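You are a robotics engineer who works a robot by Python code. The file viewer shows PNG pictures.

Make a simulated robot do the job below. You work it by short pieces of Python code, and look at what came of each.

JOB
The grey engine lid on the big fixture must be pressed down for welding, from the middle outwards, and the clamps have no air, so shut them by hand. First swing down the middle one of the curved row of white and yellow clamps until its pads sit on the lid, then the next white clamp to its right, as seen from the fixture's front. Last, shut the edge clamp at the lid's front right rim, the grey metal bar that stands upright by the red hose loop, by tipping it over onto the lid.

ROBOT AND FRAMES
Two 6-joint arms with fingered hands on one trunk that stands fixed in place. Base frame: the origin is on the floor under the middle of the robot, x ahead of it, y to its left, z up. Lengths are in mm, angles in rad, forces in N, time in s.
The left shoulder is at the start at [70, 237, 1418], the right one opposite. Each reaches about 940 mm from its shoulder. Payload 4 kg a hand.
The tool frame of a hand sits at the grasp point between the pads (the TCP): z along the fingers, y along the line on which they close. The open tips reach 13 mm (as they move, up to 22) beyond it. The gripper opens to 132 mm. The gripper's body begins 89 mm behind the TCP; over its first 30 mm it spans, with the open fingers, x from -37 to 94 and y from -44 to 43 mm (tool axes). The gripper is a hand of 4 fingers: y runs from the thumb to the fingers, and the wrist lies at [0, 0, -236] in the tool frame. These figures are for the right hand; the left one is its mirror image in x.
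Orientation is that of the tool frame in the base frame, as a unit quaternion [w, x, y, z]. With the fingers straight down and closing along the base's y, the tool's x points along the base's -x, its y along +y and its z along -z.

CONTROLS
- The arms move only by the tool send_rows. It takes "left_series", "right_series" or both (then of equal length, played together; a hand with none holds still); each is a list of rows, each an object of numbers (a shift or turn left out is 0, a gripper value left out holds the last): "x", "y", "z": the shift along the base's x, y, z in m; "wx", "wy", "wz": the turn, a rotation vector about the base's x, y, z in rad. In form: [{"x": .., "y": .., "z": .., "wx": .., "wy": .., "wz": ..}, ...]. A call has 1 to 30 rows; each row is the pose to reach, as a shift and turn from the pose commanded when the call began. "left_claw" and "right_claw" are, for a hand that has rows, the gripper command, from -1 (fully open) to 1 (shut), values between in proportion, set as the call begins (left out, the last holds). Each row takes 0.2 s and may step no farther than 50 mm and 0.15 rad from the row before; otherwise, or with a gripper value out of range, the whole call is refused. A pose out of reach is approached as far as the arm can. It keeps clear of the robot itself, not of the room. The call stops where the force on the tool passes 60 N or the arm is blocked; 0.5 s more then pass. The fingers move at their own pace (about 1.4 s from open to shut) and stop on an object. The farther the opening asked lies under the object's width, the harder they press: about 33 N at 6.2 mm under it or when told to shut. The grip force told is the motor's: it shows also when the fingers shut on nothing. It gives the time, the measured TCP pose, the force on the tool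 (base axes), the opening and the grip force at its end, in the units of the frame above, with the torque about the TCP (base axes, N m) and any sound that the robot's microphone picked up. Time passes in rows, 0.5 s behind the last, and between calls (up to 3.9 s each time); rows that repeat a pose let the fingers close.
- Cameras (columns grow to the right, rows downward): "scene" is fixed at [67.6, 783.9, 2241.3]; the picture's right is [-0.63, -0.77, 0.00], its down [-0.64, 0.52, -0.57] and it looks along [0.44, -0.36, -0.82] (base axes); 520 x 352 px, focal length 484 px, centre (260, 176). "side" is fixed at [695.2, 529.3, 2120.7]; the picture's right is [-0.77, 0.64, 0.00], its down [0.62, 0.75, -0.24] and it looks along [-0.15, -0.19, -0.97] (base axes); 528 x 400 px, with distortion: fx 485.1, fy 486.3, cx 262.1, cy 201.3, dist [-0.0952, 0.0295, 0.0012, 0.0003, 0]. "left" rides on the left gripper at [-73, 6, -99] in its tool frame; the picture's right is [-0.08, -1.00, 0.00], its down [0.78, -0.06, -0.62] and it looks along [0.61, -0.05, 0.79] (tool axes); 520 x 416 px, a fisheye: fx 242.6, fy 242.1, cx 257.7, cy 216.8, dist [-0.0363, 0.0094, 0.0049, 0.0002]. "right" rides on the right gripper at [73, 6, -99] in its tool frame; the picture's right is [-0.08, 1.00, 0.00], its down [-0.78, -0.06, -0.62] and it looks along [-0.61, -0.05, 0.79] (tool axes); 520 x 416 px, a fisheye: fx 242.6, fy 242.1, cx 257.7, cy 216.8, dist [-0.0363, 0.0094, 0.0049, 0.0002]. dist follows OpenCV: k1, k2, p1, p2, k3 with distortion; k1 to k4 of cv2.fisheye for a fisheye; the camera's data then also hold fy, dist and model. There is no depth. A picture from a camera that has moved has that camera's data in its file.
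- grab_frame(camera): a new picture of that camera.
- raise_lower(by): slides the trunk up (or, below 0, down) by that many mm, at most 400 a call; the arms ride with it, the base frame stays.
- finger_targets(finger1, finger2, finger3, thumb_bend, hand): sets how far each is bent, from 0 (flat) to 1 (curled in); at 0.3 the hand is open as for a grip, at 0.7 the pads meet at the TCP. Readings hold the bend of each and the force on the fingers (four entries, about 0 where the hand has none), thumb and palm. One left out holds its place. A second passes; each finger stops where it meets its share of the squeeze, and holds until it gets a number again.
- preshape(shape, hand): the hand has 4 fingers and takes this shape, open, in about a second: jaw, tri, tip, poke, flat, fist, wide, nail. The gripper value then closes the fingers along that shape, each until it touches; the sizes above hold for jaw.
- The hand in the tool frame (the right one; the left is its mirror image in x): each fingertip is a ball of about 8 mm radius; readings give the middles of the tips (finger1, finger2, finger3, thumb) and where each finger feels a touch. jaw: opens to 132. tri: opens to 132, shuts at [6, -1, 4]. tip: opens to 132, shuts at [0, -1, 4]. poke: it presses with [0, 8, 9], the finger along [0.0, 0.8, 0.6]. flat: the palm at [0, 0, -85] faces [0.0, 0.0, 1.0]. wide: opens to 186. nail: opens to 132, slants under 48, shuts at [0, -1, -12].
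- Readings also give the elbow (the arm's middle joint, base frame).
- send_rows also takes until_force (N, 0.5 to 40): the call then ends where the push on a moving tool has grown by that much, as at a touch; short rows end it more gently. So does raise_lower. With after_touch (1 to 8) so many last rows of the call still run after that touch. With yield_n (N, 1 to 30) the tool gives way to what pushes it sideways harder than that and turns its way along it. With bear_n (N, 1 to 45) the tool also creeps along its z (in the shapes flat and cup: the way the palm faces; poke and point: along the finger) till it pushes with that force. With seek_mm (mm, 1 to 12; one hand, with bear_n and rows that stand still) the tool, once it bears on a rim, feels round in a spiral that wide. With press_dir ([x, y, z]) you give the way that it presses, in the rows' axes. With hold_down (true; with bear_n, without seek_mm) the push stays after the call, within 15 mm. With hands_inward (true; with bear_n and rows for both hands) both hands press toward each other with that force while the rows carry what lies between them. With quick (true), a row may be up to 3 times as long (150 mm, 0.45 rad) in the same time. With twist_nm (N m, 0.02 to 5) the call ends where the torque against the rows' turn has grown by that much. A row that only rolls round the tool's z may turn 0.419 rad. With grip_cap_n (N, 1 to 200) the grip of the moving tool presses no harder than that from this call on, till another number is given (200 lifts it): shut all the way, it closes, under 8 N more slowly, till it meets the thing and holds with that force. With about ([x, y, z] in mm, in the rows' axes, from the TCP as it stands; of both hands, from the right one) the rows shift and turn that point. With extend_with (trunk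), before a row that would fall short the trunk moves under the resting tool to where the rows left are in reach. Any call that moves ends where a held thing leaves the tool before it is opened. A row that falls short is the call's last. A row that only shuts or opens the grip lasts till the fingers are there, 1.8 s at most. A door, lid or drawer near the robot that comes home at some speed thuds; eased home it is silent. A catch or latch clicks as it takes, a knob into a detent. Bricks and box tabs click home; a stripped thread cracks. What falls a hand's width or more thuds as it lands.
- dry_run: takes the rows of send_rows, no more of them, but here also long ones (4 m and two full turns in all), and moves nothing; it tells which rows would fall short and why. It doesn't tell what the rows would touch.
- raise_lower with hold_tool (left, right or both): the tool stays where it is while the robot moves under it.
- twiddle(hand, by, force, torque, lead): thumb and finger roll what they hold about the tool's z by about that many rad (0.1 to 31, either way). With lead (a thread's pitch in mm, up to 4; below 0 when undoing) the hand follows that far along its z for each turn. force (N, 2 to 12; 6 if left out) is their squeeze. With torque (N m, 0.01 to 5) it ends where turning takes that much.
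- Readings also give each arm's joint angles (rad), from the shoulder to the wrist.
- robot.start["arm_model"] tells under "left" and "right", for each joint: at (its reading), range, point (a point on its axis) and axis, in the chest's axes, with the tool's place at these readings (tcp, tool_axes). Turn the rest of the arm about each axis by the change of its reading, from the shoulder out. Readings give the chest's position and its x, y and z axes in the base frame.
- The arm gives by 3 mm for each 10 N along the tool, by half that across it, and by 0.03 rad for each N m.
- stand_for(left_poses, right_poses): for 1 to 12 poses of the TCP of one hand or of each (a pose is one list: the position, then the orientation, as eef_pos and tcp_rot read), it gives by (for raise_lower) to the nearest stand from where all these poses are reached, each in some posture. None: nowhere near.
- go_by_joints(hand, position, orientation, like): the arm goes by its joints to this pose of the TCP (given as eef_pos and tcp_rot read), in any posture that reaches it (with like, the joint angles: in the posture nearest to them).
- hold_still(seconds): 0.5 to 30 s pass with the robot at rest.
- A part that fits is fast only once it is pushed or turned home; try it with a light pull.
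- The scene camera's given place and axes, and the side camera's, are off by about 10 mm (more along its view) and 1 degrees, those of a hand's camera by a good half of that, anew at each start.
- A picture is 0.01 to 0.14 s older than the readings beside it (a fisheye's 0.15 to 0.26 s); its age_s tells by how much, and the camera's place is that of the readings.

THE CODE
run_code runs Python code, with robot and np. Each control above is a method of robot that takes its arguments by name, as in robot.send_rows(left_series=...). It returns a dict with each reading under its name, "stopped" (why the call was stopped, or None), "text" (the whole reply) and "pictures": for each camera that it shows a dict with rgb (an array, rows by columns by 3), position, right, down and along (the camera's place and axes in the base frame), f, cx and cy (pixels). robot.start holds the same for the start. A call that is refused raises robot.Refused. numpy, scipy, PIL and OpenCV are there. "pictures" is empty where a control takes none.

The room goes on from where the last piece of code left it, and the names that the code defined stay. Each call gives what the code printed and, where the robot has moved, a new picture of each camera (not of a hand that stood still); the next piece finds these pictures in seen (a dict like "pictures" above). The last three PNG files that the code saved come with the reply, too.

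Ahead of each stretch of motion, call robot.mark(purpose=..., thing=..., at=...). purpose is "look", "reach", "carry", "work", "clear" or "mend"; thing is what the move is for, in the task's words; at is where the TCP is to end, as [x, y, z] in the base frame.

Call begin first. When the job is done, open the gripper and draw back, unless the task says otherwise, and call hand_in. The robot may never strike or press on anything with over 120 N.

Request:
begin()

```text
The code runs in /workdir/runs/start0.
t: 0.0
left_eef_pos: [382.6, 402.1, 1390.8]
left_tcp_rot: [-0.001, 0.0, 1.0, 0.0]
left_force: [0.5, -0.5, 0.0]
left_ft_torque: [-0.01, -0.02, -0.02]
left_grip_width: 131.8
left_grasp_force: 0.0
left_shape: jaw
left_bend: [0.3, 0.3, 0.3, 0.3]
left_finger forces: [0.1, 0.0, 0.0, 0.1, 0.0, 0.1]
left_fingertips: [[-22.9, 74.6, 4.6], [-0.1, 73.9, 5.3], [23.7, 74.4, 5.3], [0.0, -75.7, 3.9]]
left_joint angles: [0.188, 2.293, 0.0, 2.073, -0.841, 1.421, -1.196]
left_elbow: [56.2, 506.8, 1657.8]
right_eef_pos: [699.5, -236.4, 1110.2]
right_tcp_rot: [0.0, 0.0, 1.0, 0.0]
right_force: [-0.1, 0.0, 0.6]
right_ft_torque: [0.01, 0.0, 0.02]
right_grip_width: 131.9
right_grasp_force: 0.1
right_shape: jaw
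right_bend: [0.3, 0.3, 0.3, 0.3]
right_finger forces: [0.0, 0.1, 0.0, 0.0, 0.1, 0.0]
right_fingertips: [[23.6, 74.0, 5.2], [0.1, 73.9, 4.8], [-23.2, 73.4, 4.6], [-0.3, -75.2, 4.2]]
right_joint angles: [0.934, 0.0, 0.0, 1.077, 0.0, -2.011, -1.571]
right_elbow: [378.4, -234.6, 1230.4]
trunk travel left (down, up): [-901.0, 39.0]
chest position: [0.4, -0.2, 1418.2]
chest axes: [[1.0, 0.0001, -0.0003], [-0.0001, 1.0, -0.0001], [0.0003, 0.0001, 1.0]]
at 0 s; pictures: scene, right, left, side
```

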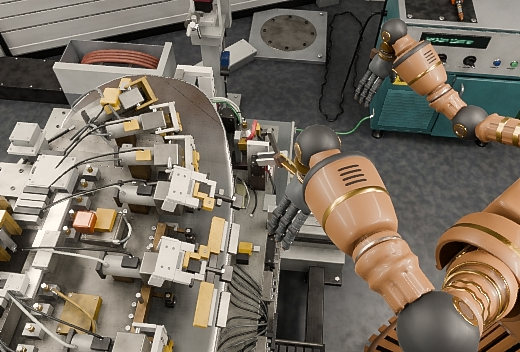

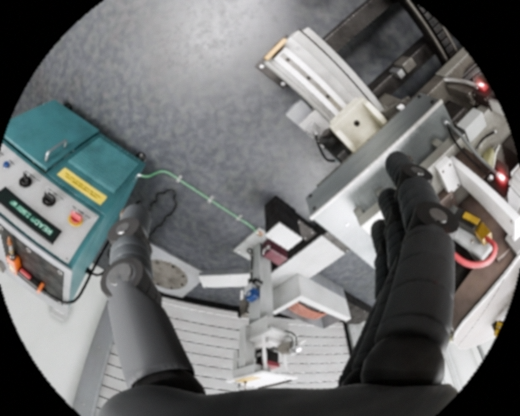

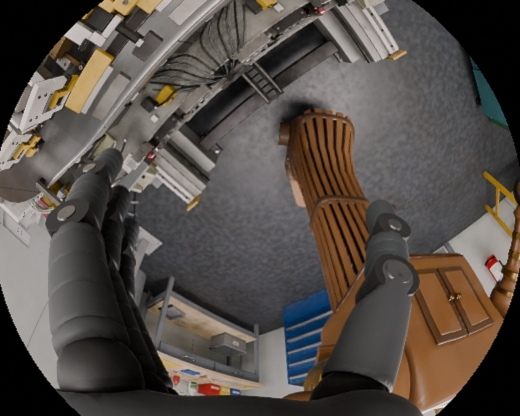

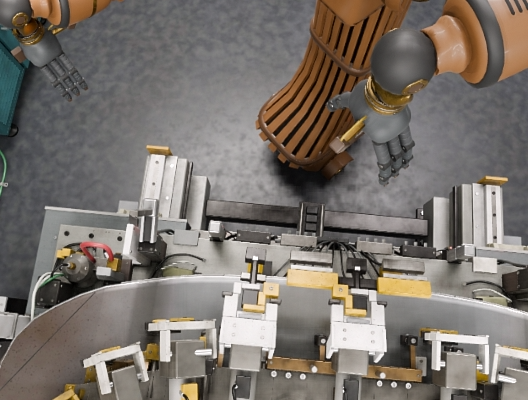

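```python
import numpy as np, cv2
from PIL import Image
print(robot.start.keys())
P=robot.start['pictures']
for k,v in P.items():
    print(k,{a:(b if a!='rgb' else b.shape) for a,b in v.items()})
def save(img,name,crop=None,s=3):
    if crop: 
        x0,y0,x1,y1=crop; img=img[y0:y1,x0:x1]
    im=cv2.resize(img,None,fx=s,fy=s,interpolation=cv2.INTER_CUBIC)
    Image.fromarray(im).save(name)
save(P['scene']['rgb'],'a.png',(0,40,330,352),4)
save(P['side']['rgb'],'b.png',(0,130,528,400),3)
print(robot.start['arm_model'])
```

```text
dict_keys(['stopped', 'text', 't', 'left_eef_pos', 'left_tcp_rot', 'left_force', 'left_ft_torque', 'left_grip_width', 'left_grasp_force', 'left_shape', 'left_bend', 'left_finger forces', 'left_fingertips', 'left_joint angles', 'left_elbow', 'right_eef_pos', 'right_tcp_rot', 'right_force', 'right_ft_torque', 'right_grip_width', 'right_grasp_force', 'right_shape', 'right_bend', 'right_finger forces', 'right_fingertips', 'right_joint angles', 'right_elbow', 'trunk travel left (down, up)', 'chest position', 'chest axes', 'pictures', 'arm_model'])
scene {'position': array([  67.6,  783.9, 2241.3]), 'right': array([-0.6327, -0.7744,  0.    ]), 'down': array([-0.6379,  0.5212, -0.567 ]), 'along': array([ 0.4391, -0.3587, -0.8237]), 'f': 483.6, 'cx': 260.0, 'cy': 176.0, 'age_s': 0.033, 'rgb': (352, 520, 3)}
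right {'position': array([ 627.2, -231.5, 1209.3]), 'right': array([0.0772, 0.997 , 0.0016]), 'down': array([ 0.7847, -0.0618,  0.6169]), 'along': array([ 0.6151, -0.0464, -0.787 ]), 'f': 242.6, 'cx': 257.7, 'cy': 216.8, 'fy': 242.1, 'dist': array([-0.0363,  0.0094,  0.0049,  0.0002]), 'model': 'fisheye', 'age_s': 0.18, 'rgb': (416, 520, 3)}
left {'position': array([ 455.4,  409.7, 1489.5]), 'right': array([ 7.680e-02, -9.971e-01,  9.000e-04]), 'down': array([-0.7853, -0.0599,  0.6161]), 'along': array([-0.6143, -0.048 , -0.7877]), 'f': 242.6, 'cx': 257.7, 'cy': 216.8, 'fy': 242.1, 'dist': array([-0.0363,  0.0094,  0.0049,  0.0002]), 'model': 'fisheye', 'age_s': 0.222, 'rgb': (416, 520, 3)}
side {'position': array([ 695.2,  529.3, 2120.7]), 'right': array([-0.7725,  0.635 ,  0.    ]), 'down': array([ 0.6159,  0.7494, -0.2429]), 'along': array([-0.1542, -0.1876, -0.9701]), 'f': 485.1, 'cx': 262.1, 'cy': 201.3, 'fy': 486.3, 'dist': array([-0.0952,  0.0295,  0.0012,  0.0003,  0.    ]), 'model': 'radial', 'age_s': 0.03, 'rgb': (400, 528, 3)}
{'left': {'at': [0.18815, 2.29336, 0.0, 2.07432, -0.8409, 1.42052, -1.19607], 'range': [[-1.15192, 2.96706], [-0.40143, 2.56563], [0.0, 0.0], [0.03491, 2.51327], [-2.86234, 2.86234], [-2.00713, 2.00713], [-3.00197, 3.00197]], 'point': [[69.5, 163.7, 0.3], [69.5, 236.6, 0.3], [56.2, 317.2, 70.2], [55.9, 505.4, 239.0], [167.9, 486.4, 243.3], [381.6, 402.3, 208.6], [381.6, 402.3, 153.6]], 'axis': [[0.0, -1.0, -0.0001], [0.9823, 0.0, 0.1873], [0.0, 0.0, 0.0], [0.1405, 0.6614, -0.7368], [-0.9202, 0.3619, 0.1494], [0.366, 0.9306, 0.0002], [-0.0004, -0.0001, 1.0]], 'slides': [False, False, False, False, False, False, False], 'tcp': [381.7, 402.4, -27.8], 'tool_axes': [[-1.0, 0.0, -0.0004], [0.0, 1.0, 0.0001], [0.0004, 0.0001, -1.0]]}, 'right':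 {'at': [0.9341, 0.0, 0.0, 1.07634, 0.0, -2.00992, -1.57062], 'range': [[-1.15192, 2.96706], [-0.40143, 2.56563], [0.0, 0.0], [0.03491, 2.51327], [-2.86234, 2.86234], [-2.00713, 2.00713], [-3.00197, 3.00197]], 'point': [[69.5, -163.9, 0.3], [69.5, -236.8, 0.3], [156.0, -236.8, -63.6], [376.4, -236.8, -187.6], [488.6, -236.8, -169.3], [698.8, -236.9, -70.4], [698.8, -236.8, -125.4]], 'axis': [[0.0, -1.0, -0.0001], [-0.5942, 0.0001, -0.8043], [0.0, 0.0, 0.0], [0.0, -1.0, -0.0001], [0.9048, -0.0001, 0.4259], [0.0, -1.0, -0.0001], [0.0008, 0.0001, -1.0]], 'slides': [False, False, False, False, False, False, False], 'tcp': [699.0, -236.8, -306.7], 'tool_axes': [[-1.0, 0.0002, -0.0008], [0.0002, 1.0, 0.0001], [0.0008, 0.0001, -1.0]]}}
at 0 s; pictures: a.png, b.png
```

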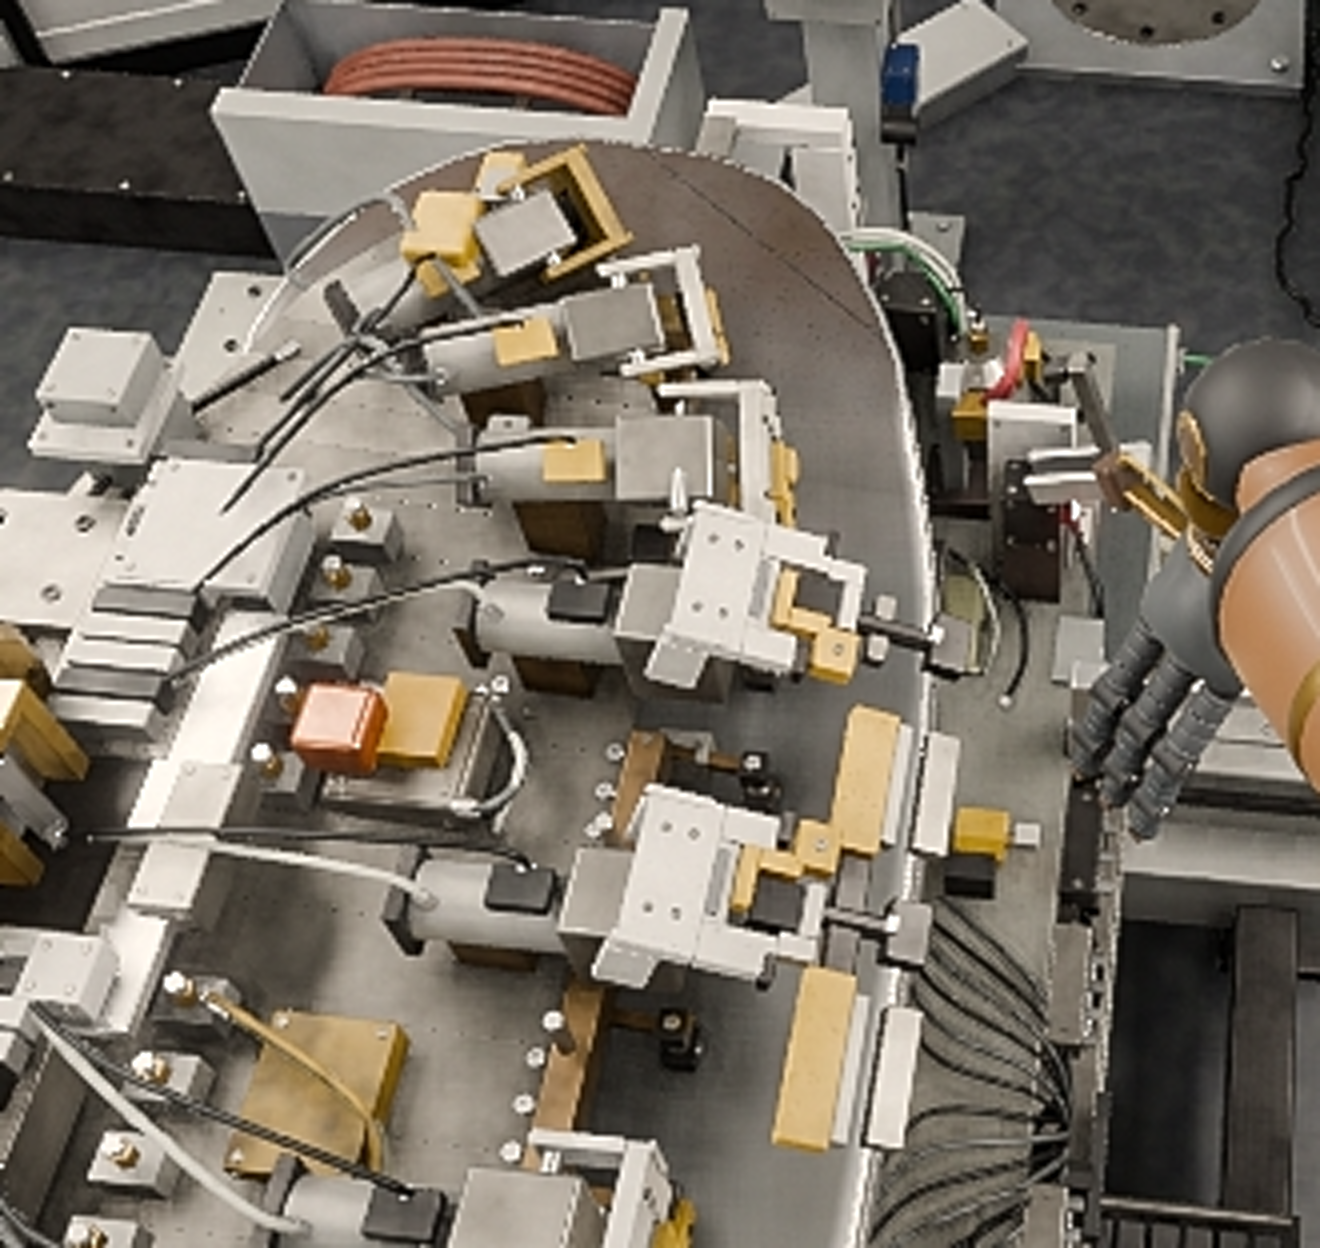

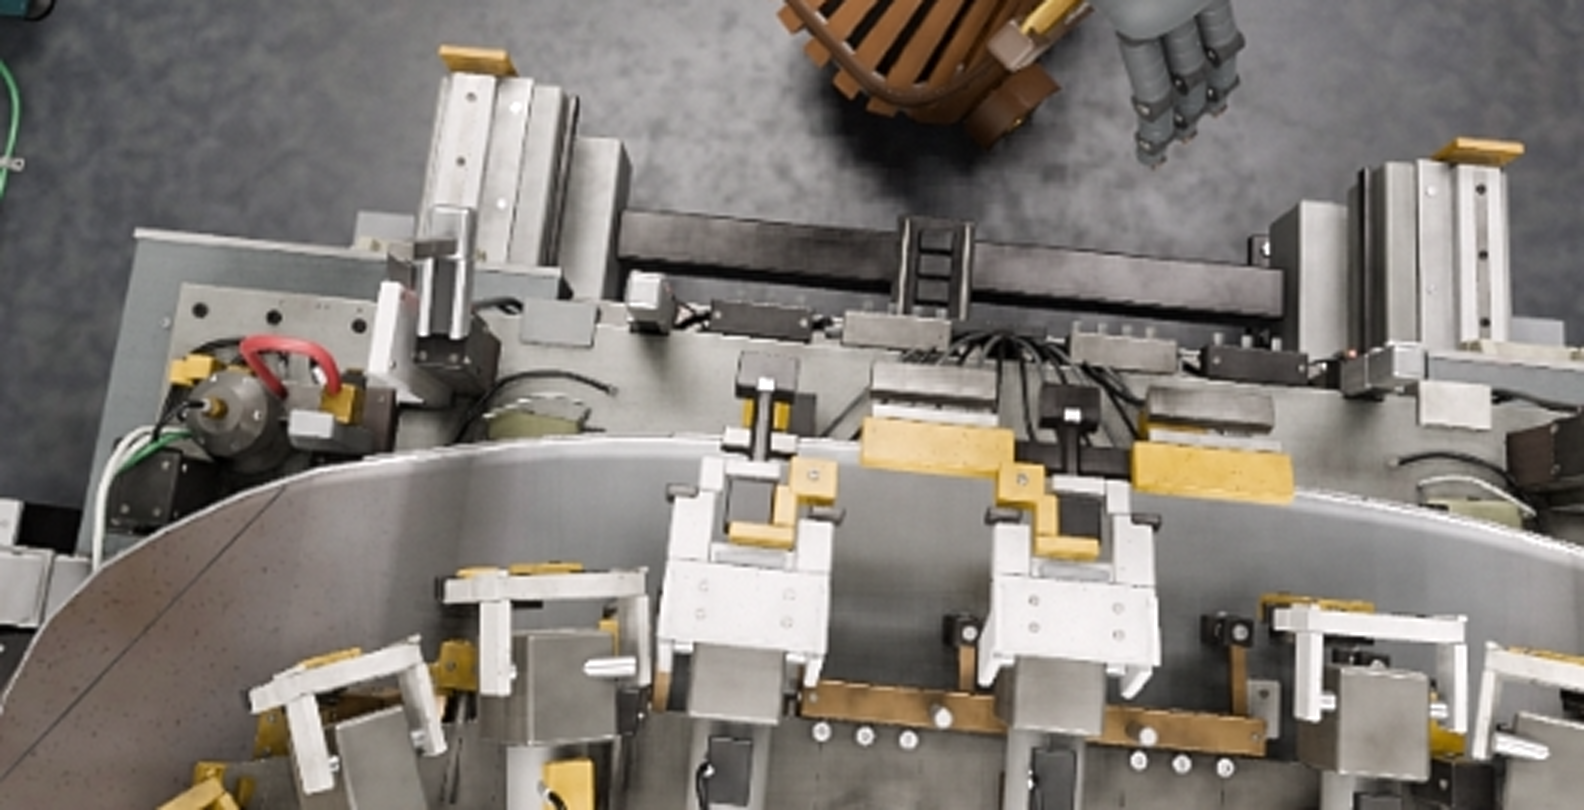

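```python
def avg(cam,n=6):
    ims=[]
    for i in range(n):
        r=robot.grab_frame(camera=cam); p=r['pictures'][cam]; ims.append(p['rgb'].astype(float))
    p=dict(p); p['rgb']=np.clip(np.mean(ims,0),0,255).astype(np.uint8); return p
S0={c:avg(c) for c in ['scene','side','left','right']}
def zoom(p,name,crop,s,grid=10):
    x0,y0,x1,y1=crop
    img=p['rgb'][y0:y1,x0:x1]
    im=cv2.resize(img,None,fx=s,fy=s,interpolation=cv2.INTER_LANCZOS4).copy()
    if grid:
        for x in range((x0+grid-1)//grid*grid,x1,grid):
            X=int((x-x0+.5)*s); cv2.line(im,(X,0),(X,8),(0,255,255),1); cv2.putText(im,str(x),(X-12,20),0,0.4,(0,255,255),1)
        for y in range((y0+grid-1)//grid*grid,y1,grid):
            Y=int((y-y0+.5)*s); cv2.line(im,(0,Y),(8,Y),(0,255,255),1); cv2.putText(im,str(y),(10,Y+4),0,0.4,(0,255,255),1)
    Image.fromarray(im).save(name); return im
zoom(S0['scene'],'a.png',(110,150,270,340),7)
zoom(S0['side'],'b.png',(200,225,450,400),6)
zoom(S0['left'],'c.png',(0,0,260,260),5)
```

```text
at 0 s; pictures: a.png, b.png, c.png
```

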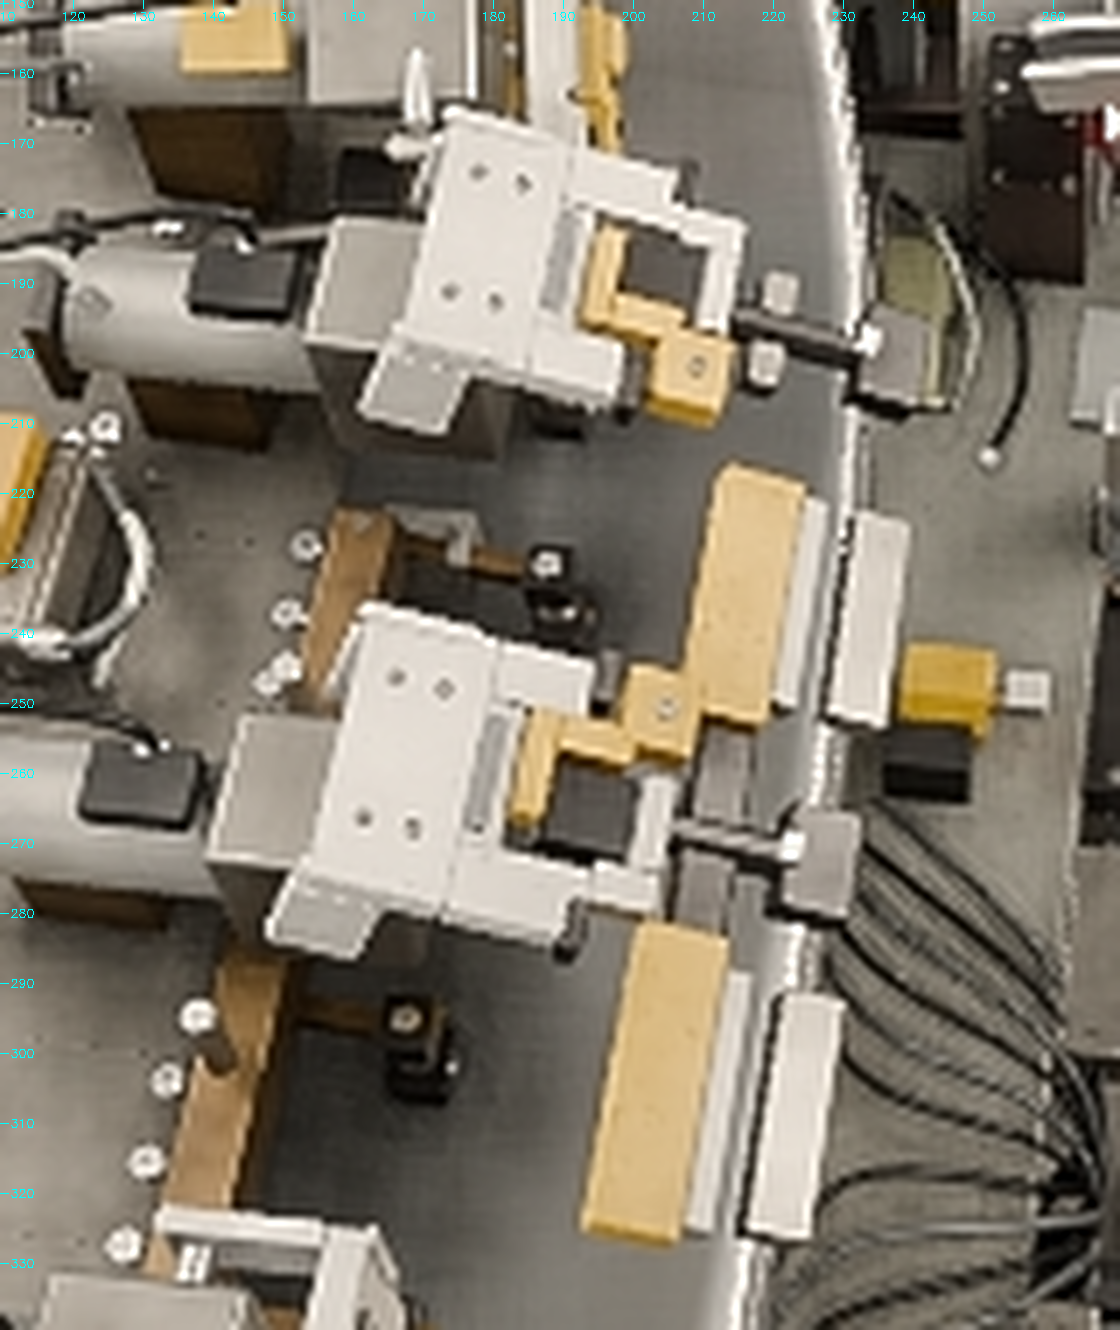

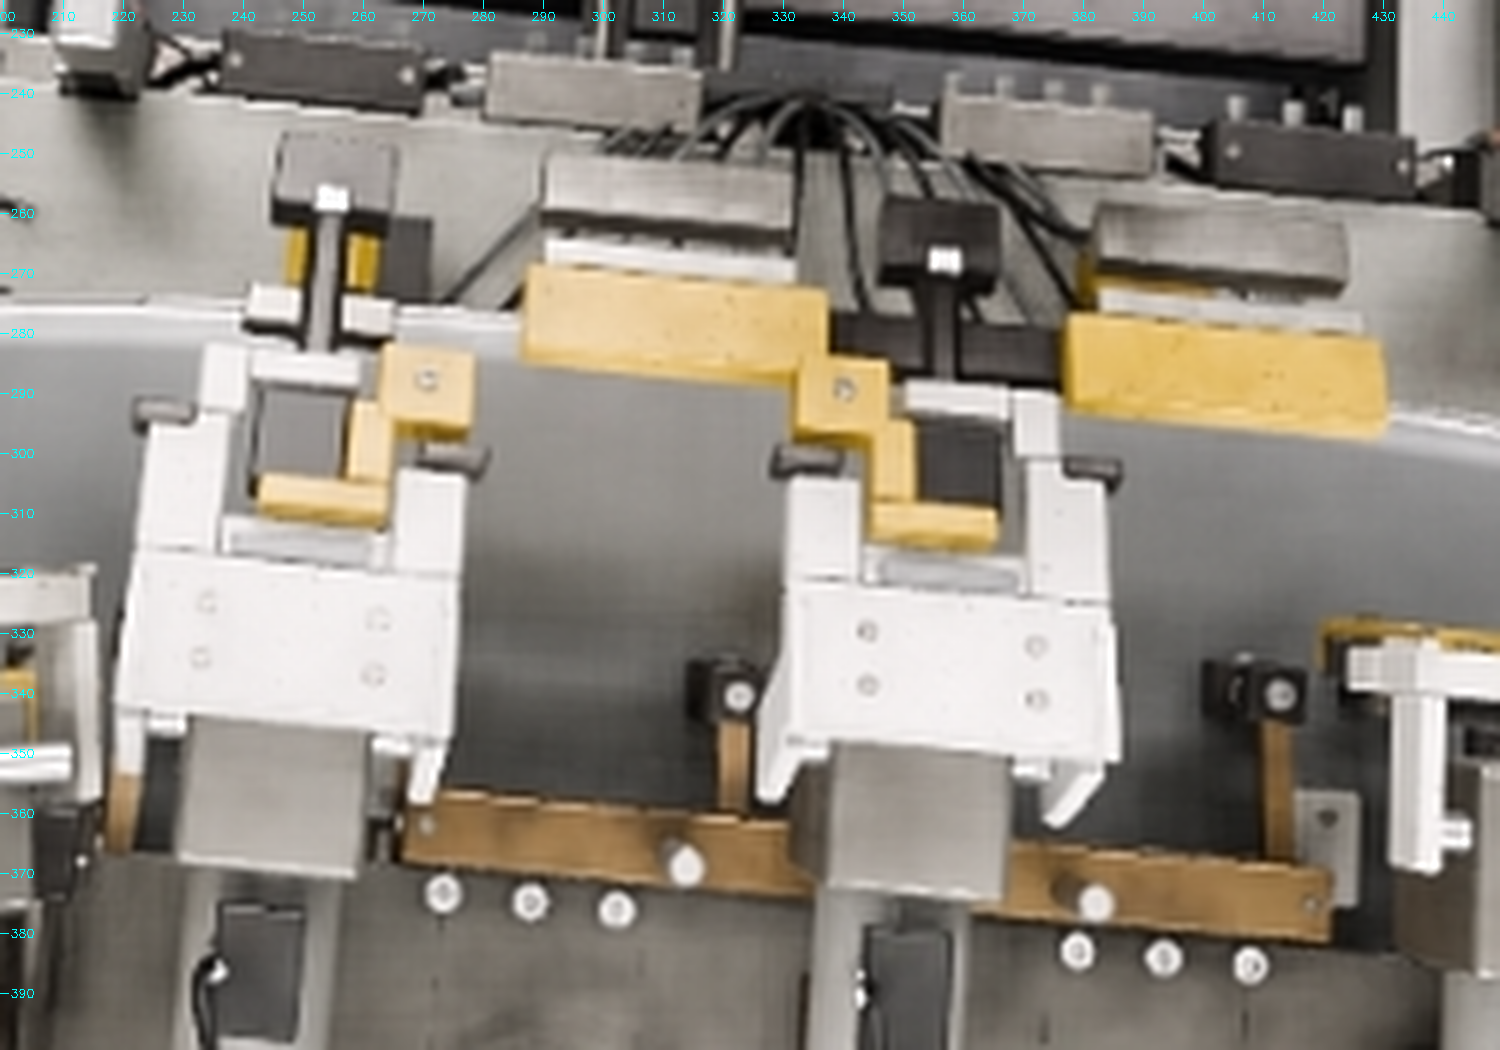

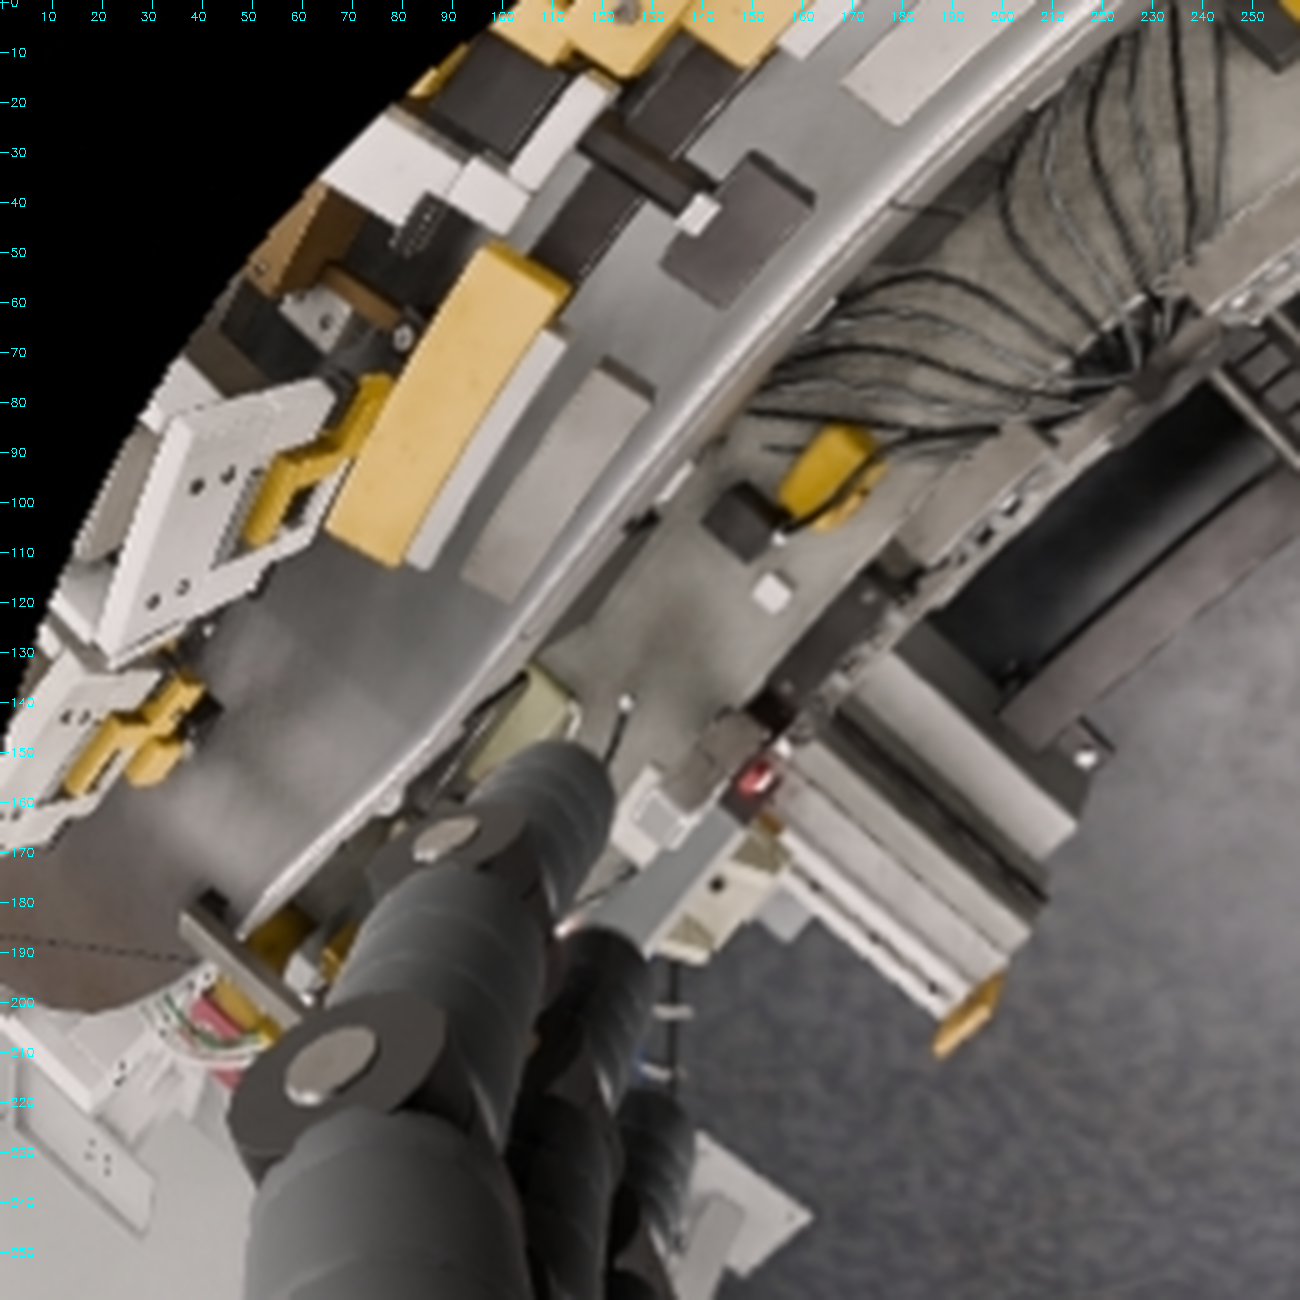

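```python
def ray(p,uv):
    u,v=uv; fx=p['f']; fy=p.get('fy',fx)
    K=np.array([[fx,0,p['cx']],[0,fy,p['cy']],[0,0,1.]])
    pt=np.array([[[u,v]]],float)
    m=p.get('model')
    if m=='fisheye': n=cv2.fisheye.undistortPoints(pt,K,np.array(p['dist'],float))[0,0]
    elif m=='radial': n=cv2.undistortPoints(pt,K,np.array(p['dist'],float))[0,0]
    else: n=np.array([(u-p['cx'])/fx,(v-p['cy'])/fy])
    d=n[0]*np.array(p['right'])+n[1]*np.array(p['down'])+np.array(p['along'])
    return np.array(p['position'],float),d/np.linalg.norm(d)
def proj(p,X):
    X=np.atleast_2d(np.array(X,float))-p['position']
    c=np.stack([X@p['right'],X@p['down'],X@p['along']],1)
    fx=p['f']; fy=p.get('fy',fx); m=p.get('model')
    if m=='fisheye':
        r=np.hypot(c[:,0],c[:,1]); th=np.arctan2(r,c[:,2]); k=p['dist']
        td=th*(1+k[0]*th**2+k[1]*th**4+k[2]*th**6+k[3]*th**8)
        x=c[:,0]/r*td; y=c[:,1]/r*td
    else:
        x=c[:,0]/c[:,2]; y=c[:,1]/c[:,2]
        if m=='radial':
            k1,k2,p1,p2,k3=p['dist']; r2=x*x+y*y; g=1+k1*r2+k2*r2**2+k3*r2**3
            x,y=x*g+2*p1*x*y+p2*(r2+2*x*x), y*g+p1*(r2+2*y*y)+2*p2*x*y
    return np.stack([fx*x+p['cx'],fy*y+p['cy']],1)
def tri(obs):
    A=np.zeros((3,3));b=np.zeros(3)
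    for p,uv in obs:
        o,d=ray(p,uv); M=np.eye(3)-np.outer(d,d); A+=M;b+=M@o
    X=np.linalg.solve(A,b)
    return X,[np.round(proj(p,X)[0]-uv,1) for p,uv in obs]
sc,sd,lf,rt=S0['scene'],S0['side'],S0['left'],S0['right']
def A(x,y): return (110+x/7-.5,150+y/7-.5)
def B(x,y): return (200+x/6-.5,225+y/6-.5)
def C(x,y): return (x/5-.5,y/5-.5)
F={
'M yscrew':(A(666,709),B(845,388),C(625,8)),
'M white tip':(A(793,848),B(944,259),C(698,213)),
'M scr1':(A(396,677),B(868,631),None),
'M scr2':(A(444,689),B(868,631),None),
'M scrA':(A(396,677),B(868,685),None),
'M scrB':(A(413,828),B(1036,646),None),
'M scrC':(A(364,818),B(1037,699),None),
'R yscrew':(A(697,366),B(427,380),None),
'R white tip':(A(869,341),B(332,198),None),
'R scr':(A(478,172),B(201,657),None),
'R scr2':(A(523,183),B(207,603),None),
'R scr3':(A(495,301),B(378,619),None),
'R scr4':(A(450,291),B(373,674),None),
'bolt1':(A(547,563),B(739,695),None),
'bolt2':(A(405,1018),B(1281,694),C(402,336)),
'pin':(A(198,1015),B(1096,903),None),
'b3':(A(167,1081),B(1078,951),None),
'b4':(A(146,1162),B(1164,958),None),
'b5':(A(124,1245),B(1250,966),None),
'b6':(A(306,546),B(443,891),None),
'b7':(A(287,613),B(530,901),None),
'ypadL outer far':(A(584,1225),B(1384,432),C(327,527)),
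'ypadL outer near':(A(680,1233),B(1382,335),C(398,565)),
'ypadL inner near':(A(728,938),B(1069,313),C(558,300)),
'ypadL inner far':(A(638,922),B(1069,408),C(480,250)),
'ypadR outer far':(A(725,464),B(523,358),None),
'ypadR outer near':(A(805,484),B(527,265),None),
'gpadL outer near':(A(808,1236),B(1345,222),C(510,605)),
'gpadL inner near':(A(843,1000),B(1098,203),C(650,402)),
'gpadR outer near':(A(909,520),B(545,153),None),
'M box back L':(A(209,855),B(1003,896),None),
'M box back R':(A(243,716),B(826,886),None),
'R box back L':(A(307,337),B(357,875),None),
'R box back R':(A(339,219),B(182,861),None),
}
for k,(a,b,c) in F.items():
    X,e=tri([(sc,a),(sd,b)]); s=f'{k:18s} {np.round(X)} {e}'
    if c is not None:
        X,e=tri([(sc,a),(sd,b),(lf,c)]); s+=f' | {np.round(X)} {e}'
    print(s)
```

```text
M yscrew           [ 541.  572. 1200.] [array([-1.9,  0.5]), array([-0.8, -2.3])] | [ 541.  572. 1203.] [array([-2.3, -0. ]), array([-0.3, -2.2]), array([0.8, 0.7])]
M white tip        [ 484.  563. 1173.] [array([-1.9,  0.6]), array([-0.7, -2.2])] | [ 484.  564. 1176.] [array([-2.3,  0.1]), array([-0.1, -2. ]), array([1. , 0.4])]
M scr1             [ 591.  634. 1230.] [array([ 0.7, -0.2]), array([0.3, 1. ])]
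M scr2             [ 586.  629. 1218.] [array([-2.4,  0.5]), array([-0.9, -3. ])]
M scrA             [ 597.  640. 1223.] [array([-2.5,  0.5]), array([-1. , -3.1])]
M scrB             [ 550.  665. 1219.] [array([-2.5,  0.5]), array([-1. , -3.1])]
M scrC             [ 561.  676. 1224.] [array([-2.6,  0.5]), array([-1. , -3.1])]
R yscrew           [ 641.  486. 1206.] [array([-1.9,  0.5]), array([-0.8, -2.5])]
R white tip        [ 626.  421. 1175.] [array([-1.5,  0.5]), array([-0.6, -2. ])]
R scr              [ 746.  507. 1230.] [array([-2.2,  0.5]), array([-0.8, -3. ])]
R scr2             [ 735.  496. 1225.] [array([-2.2,  0.5]), array([-0.8, -3. ])]
R scr3             [ 698.  532. 1225.] [array([-2.1,  0.5]), array([-0.8, -2.9])]
R scr4             [ 710.  543. 1230.] [array([-2.2,  0.5]), array([-0.8, -3. ])]
bolt1              [ 617.  597. 1217.] [array([-12.7,   1.9]), array([ -3.8, -16.6])]
bolt2              [ 500.  712. 1228.] [array([-7.6,  1.4]), array([-2.9, -9. ])] | [ 492.  707. 1169.] [array([ 0.5, 11.8]), array([-10.9, -14.1]), array([-15.2, -10.1])]
pin                [ 577.  749. 1141.] [array([-2.8,  0.5]), array([-1.1, -3.3])]
b3                 [ 586.  768. 1091.] [array([-2.8,  0.5]), array([-1. , -3.2])]
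b4                 [ 565.  789. 1092.] [array([-2.8,  0.5]), array([-1.1, -3.2])]
b5                 [ 545.  809. 1093.] [array([-2.9,  0.5]), array([-1.1, -3.3])]
b6                 [ 739.  616. 1084.] [array([-2.4,  0.4]), array([-0.8, -3. ])]
b7                 [ 718.  638. 1085.] [array([-2.4,  0.4]), array([-0.8, -3. ])]
ypadL outer far    [ 417.  692. 1194.] [array([-2.2,  0.6]), array([-0.9, -2.4])] | [ 416.  693. 1196.] [array([-2.2,  0.5]), array([-0.2, -2.6]), array([ 0.2, -0.7])]
ypadL outer near   [ 396.  670. 1193.] [array([-2. ,  0.6]), array([-0.8, -2.2])] | [ 397.  670. 1191.] [array([-2.1,  0.6]), array([-1.4, -1.9]), array([-0.1,  0.8])]
ypadL inner near   [ 468.  601. 1185.] [array([-1.9,  0.6]), array([-0.8, -2.2])] | [ 467.  601. 1188.] [array([-2.2,  0.3]), array([-0.1, -2.2]), array([ 0.7, -0.3])]
ypadL inner far    [ 489.  622. 1191.] [array([-2.2,  0.6]), array([-0.9, -2.6])] | [ 488.  623. 1195.] [array([-2.4,  0.5]), array([ 0.2, -2.8]), array([ 0.8, -1.2])]
ypadR outer far    [ 612.  498. 1189.] [array([-2.4,  0.7]), array([-0.9, -3. ])]
ypadR outer near   [ 591.  477. 1179.] [array([-1.9,  0.6]), array([-0.8, -2.4])]
gpadL outer near   [ 375.  638. 1177.] [array([-2.1,  0.6]), array([-0.8, -2.2])] | [ 376.  638. 1176.] [array([-2.2,  0.5]), array([-1.1, -2. ]), array([0.2, 0.6])]
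gpadL inner near   [ 432.  582. 1170.] [array([-2. ,  0.6]), array([-0.8, -2.2])] | [ 432.  582. 1173.] [array([-2.3,  0.3]), array([-0.3, -2.1]), array([0.8, 0.1])]
gpadR outer near   [ 562.  453. 1166.] [array([-1.6,  0.5]), array([-0.7, -2. ])]
M box back L       [ 603.  719. 1184.] [array([-2.9,  0.5]), array([-1.1, -3.5])]
M box back R       [ 643.  683. 1178.] [array([-2.7,  0.5]), array([-1. , -3.4])]
R box back L       [ 752.  586. 1190.] [array([-2.7,  0.5]), array([-0.9, -3.6])]
R box back R       [ 791.  549. 1187.] [array([-2.7,  0.5]), array([-0.9, -3.9])]
at 0 s; pictures: none, as the robot has not moved
```

```python
zoom(sc,'a.png',(205,95,315,215),10)
zoom(sd,'b.png',(50,180,190,320),9)
zoom(rt,'c.png',(360,60,520,360),4)
```

```text
at 0 s; pictures: a.png, b.png, c.png
```

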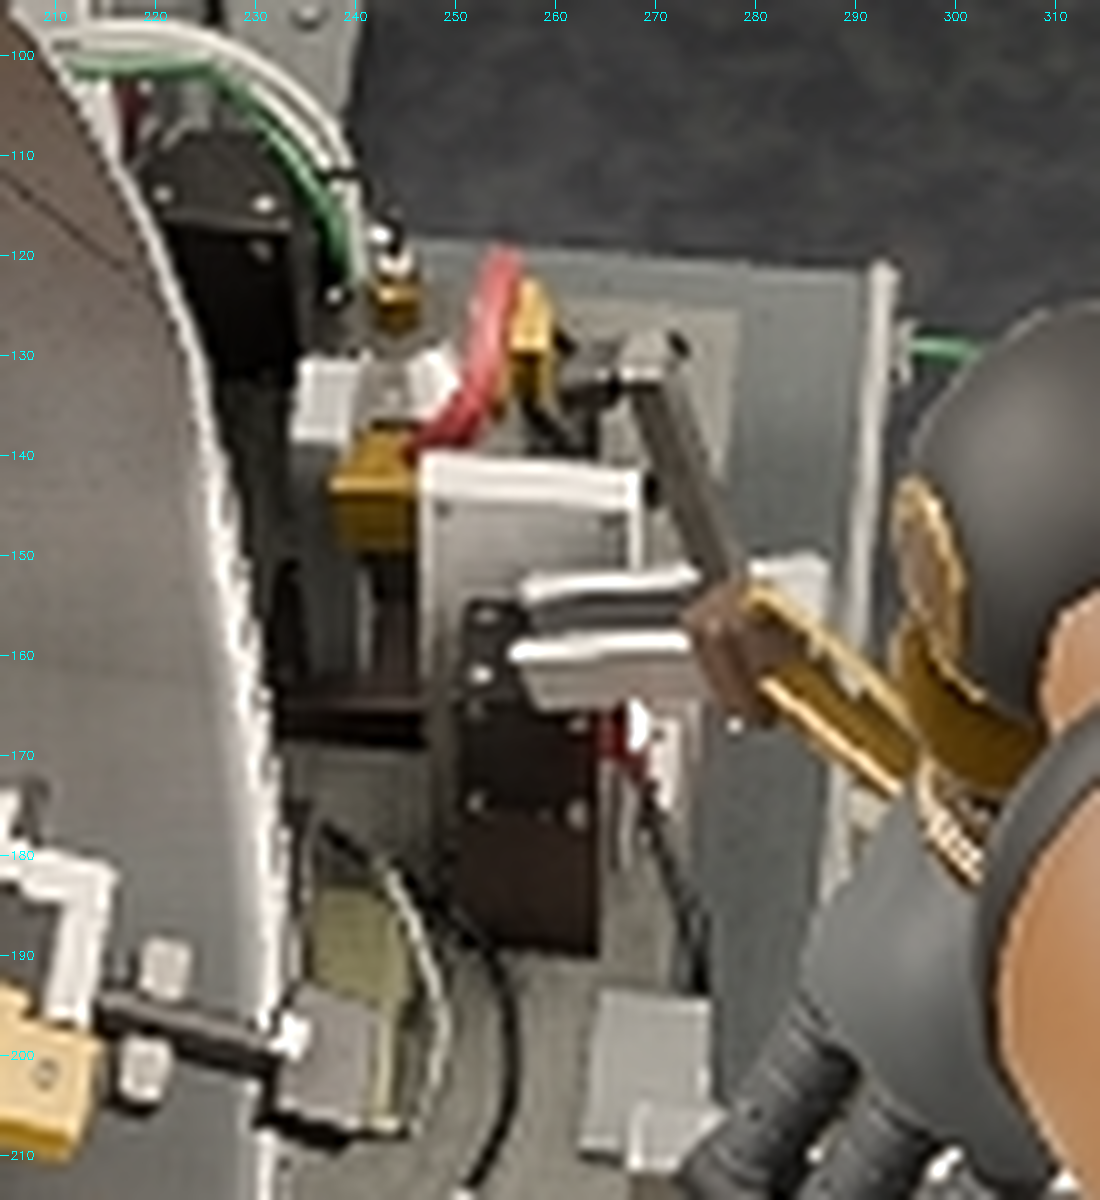

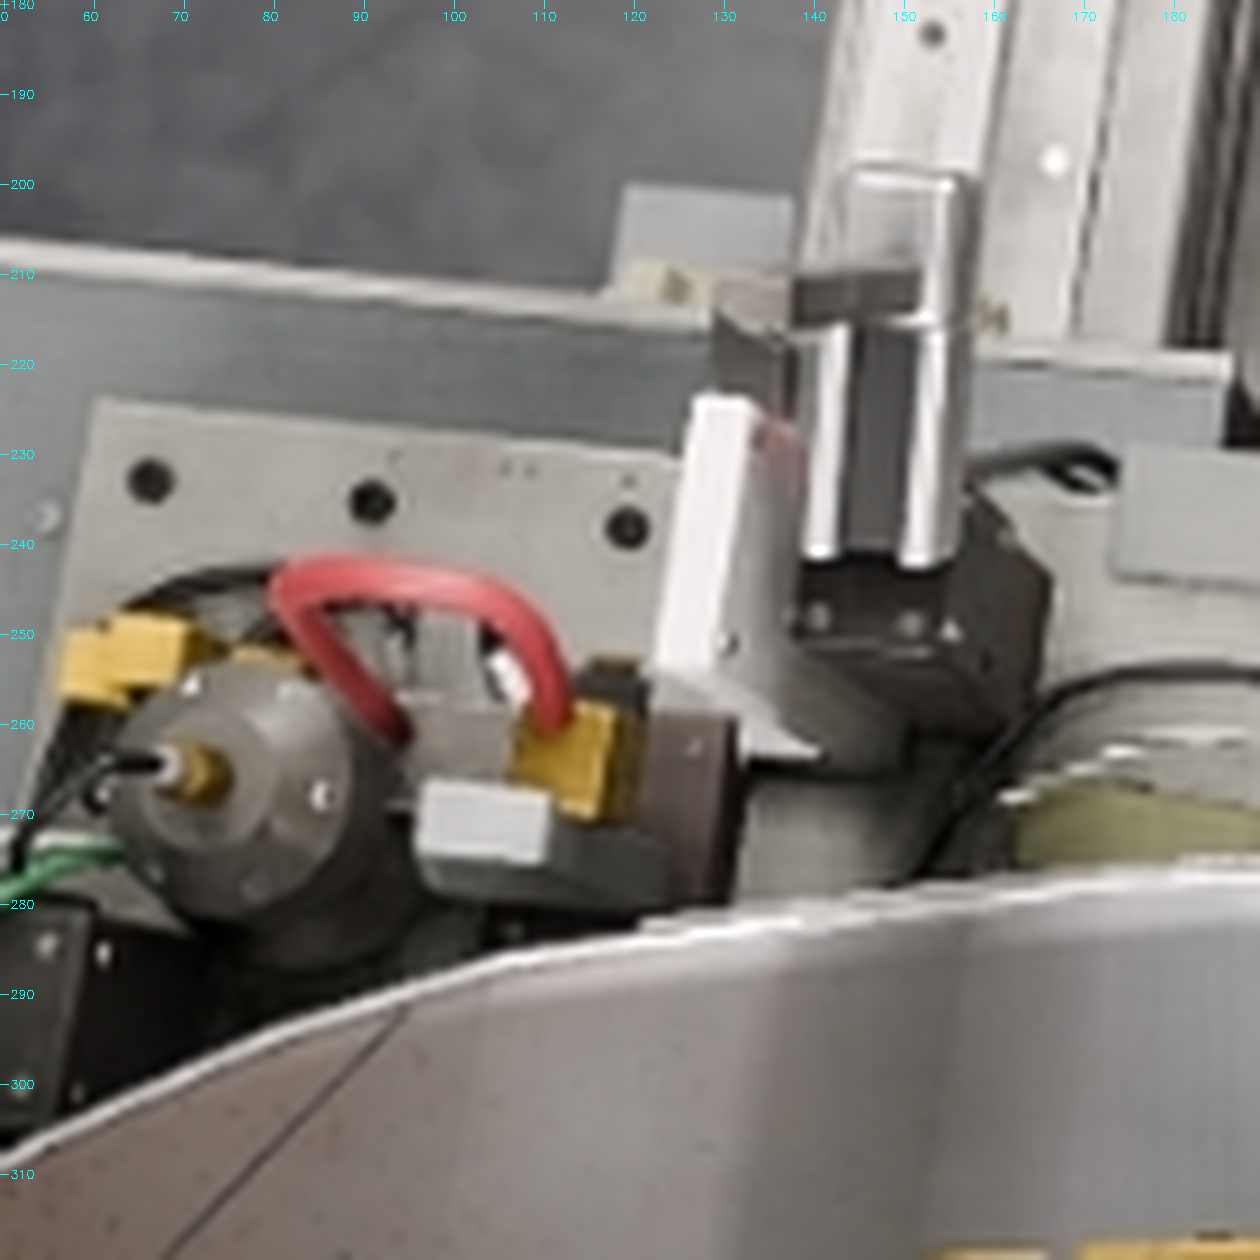

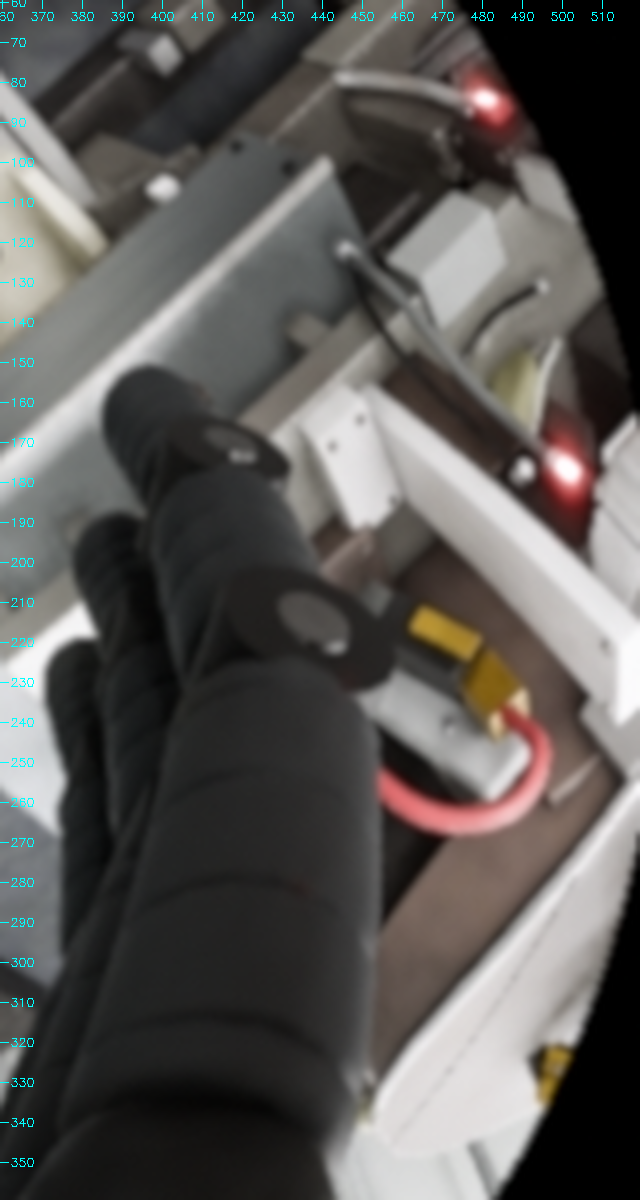

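```python
zoom(sc,'a.png',(90,65,240,200),9)
zoom(sd,'b.png',(60,300,240,400),8)
zoom(sd,'c.png',(390,290,528,400),9)
```

```text
at 0 s; pictures: a.png, b.png, c.png
```

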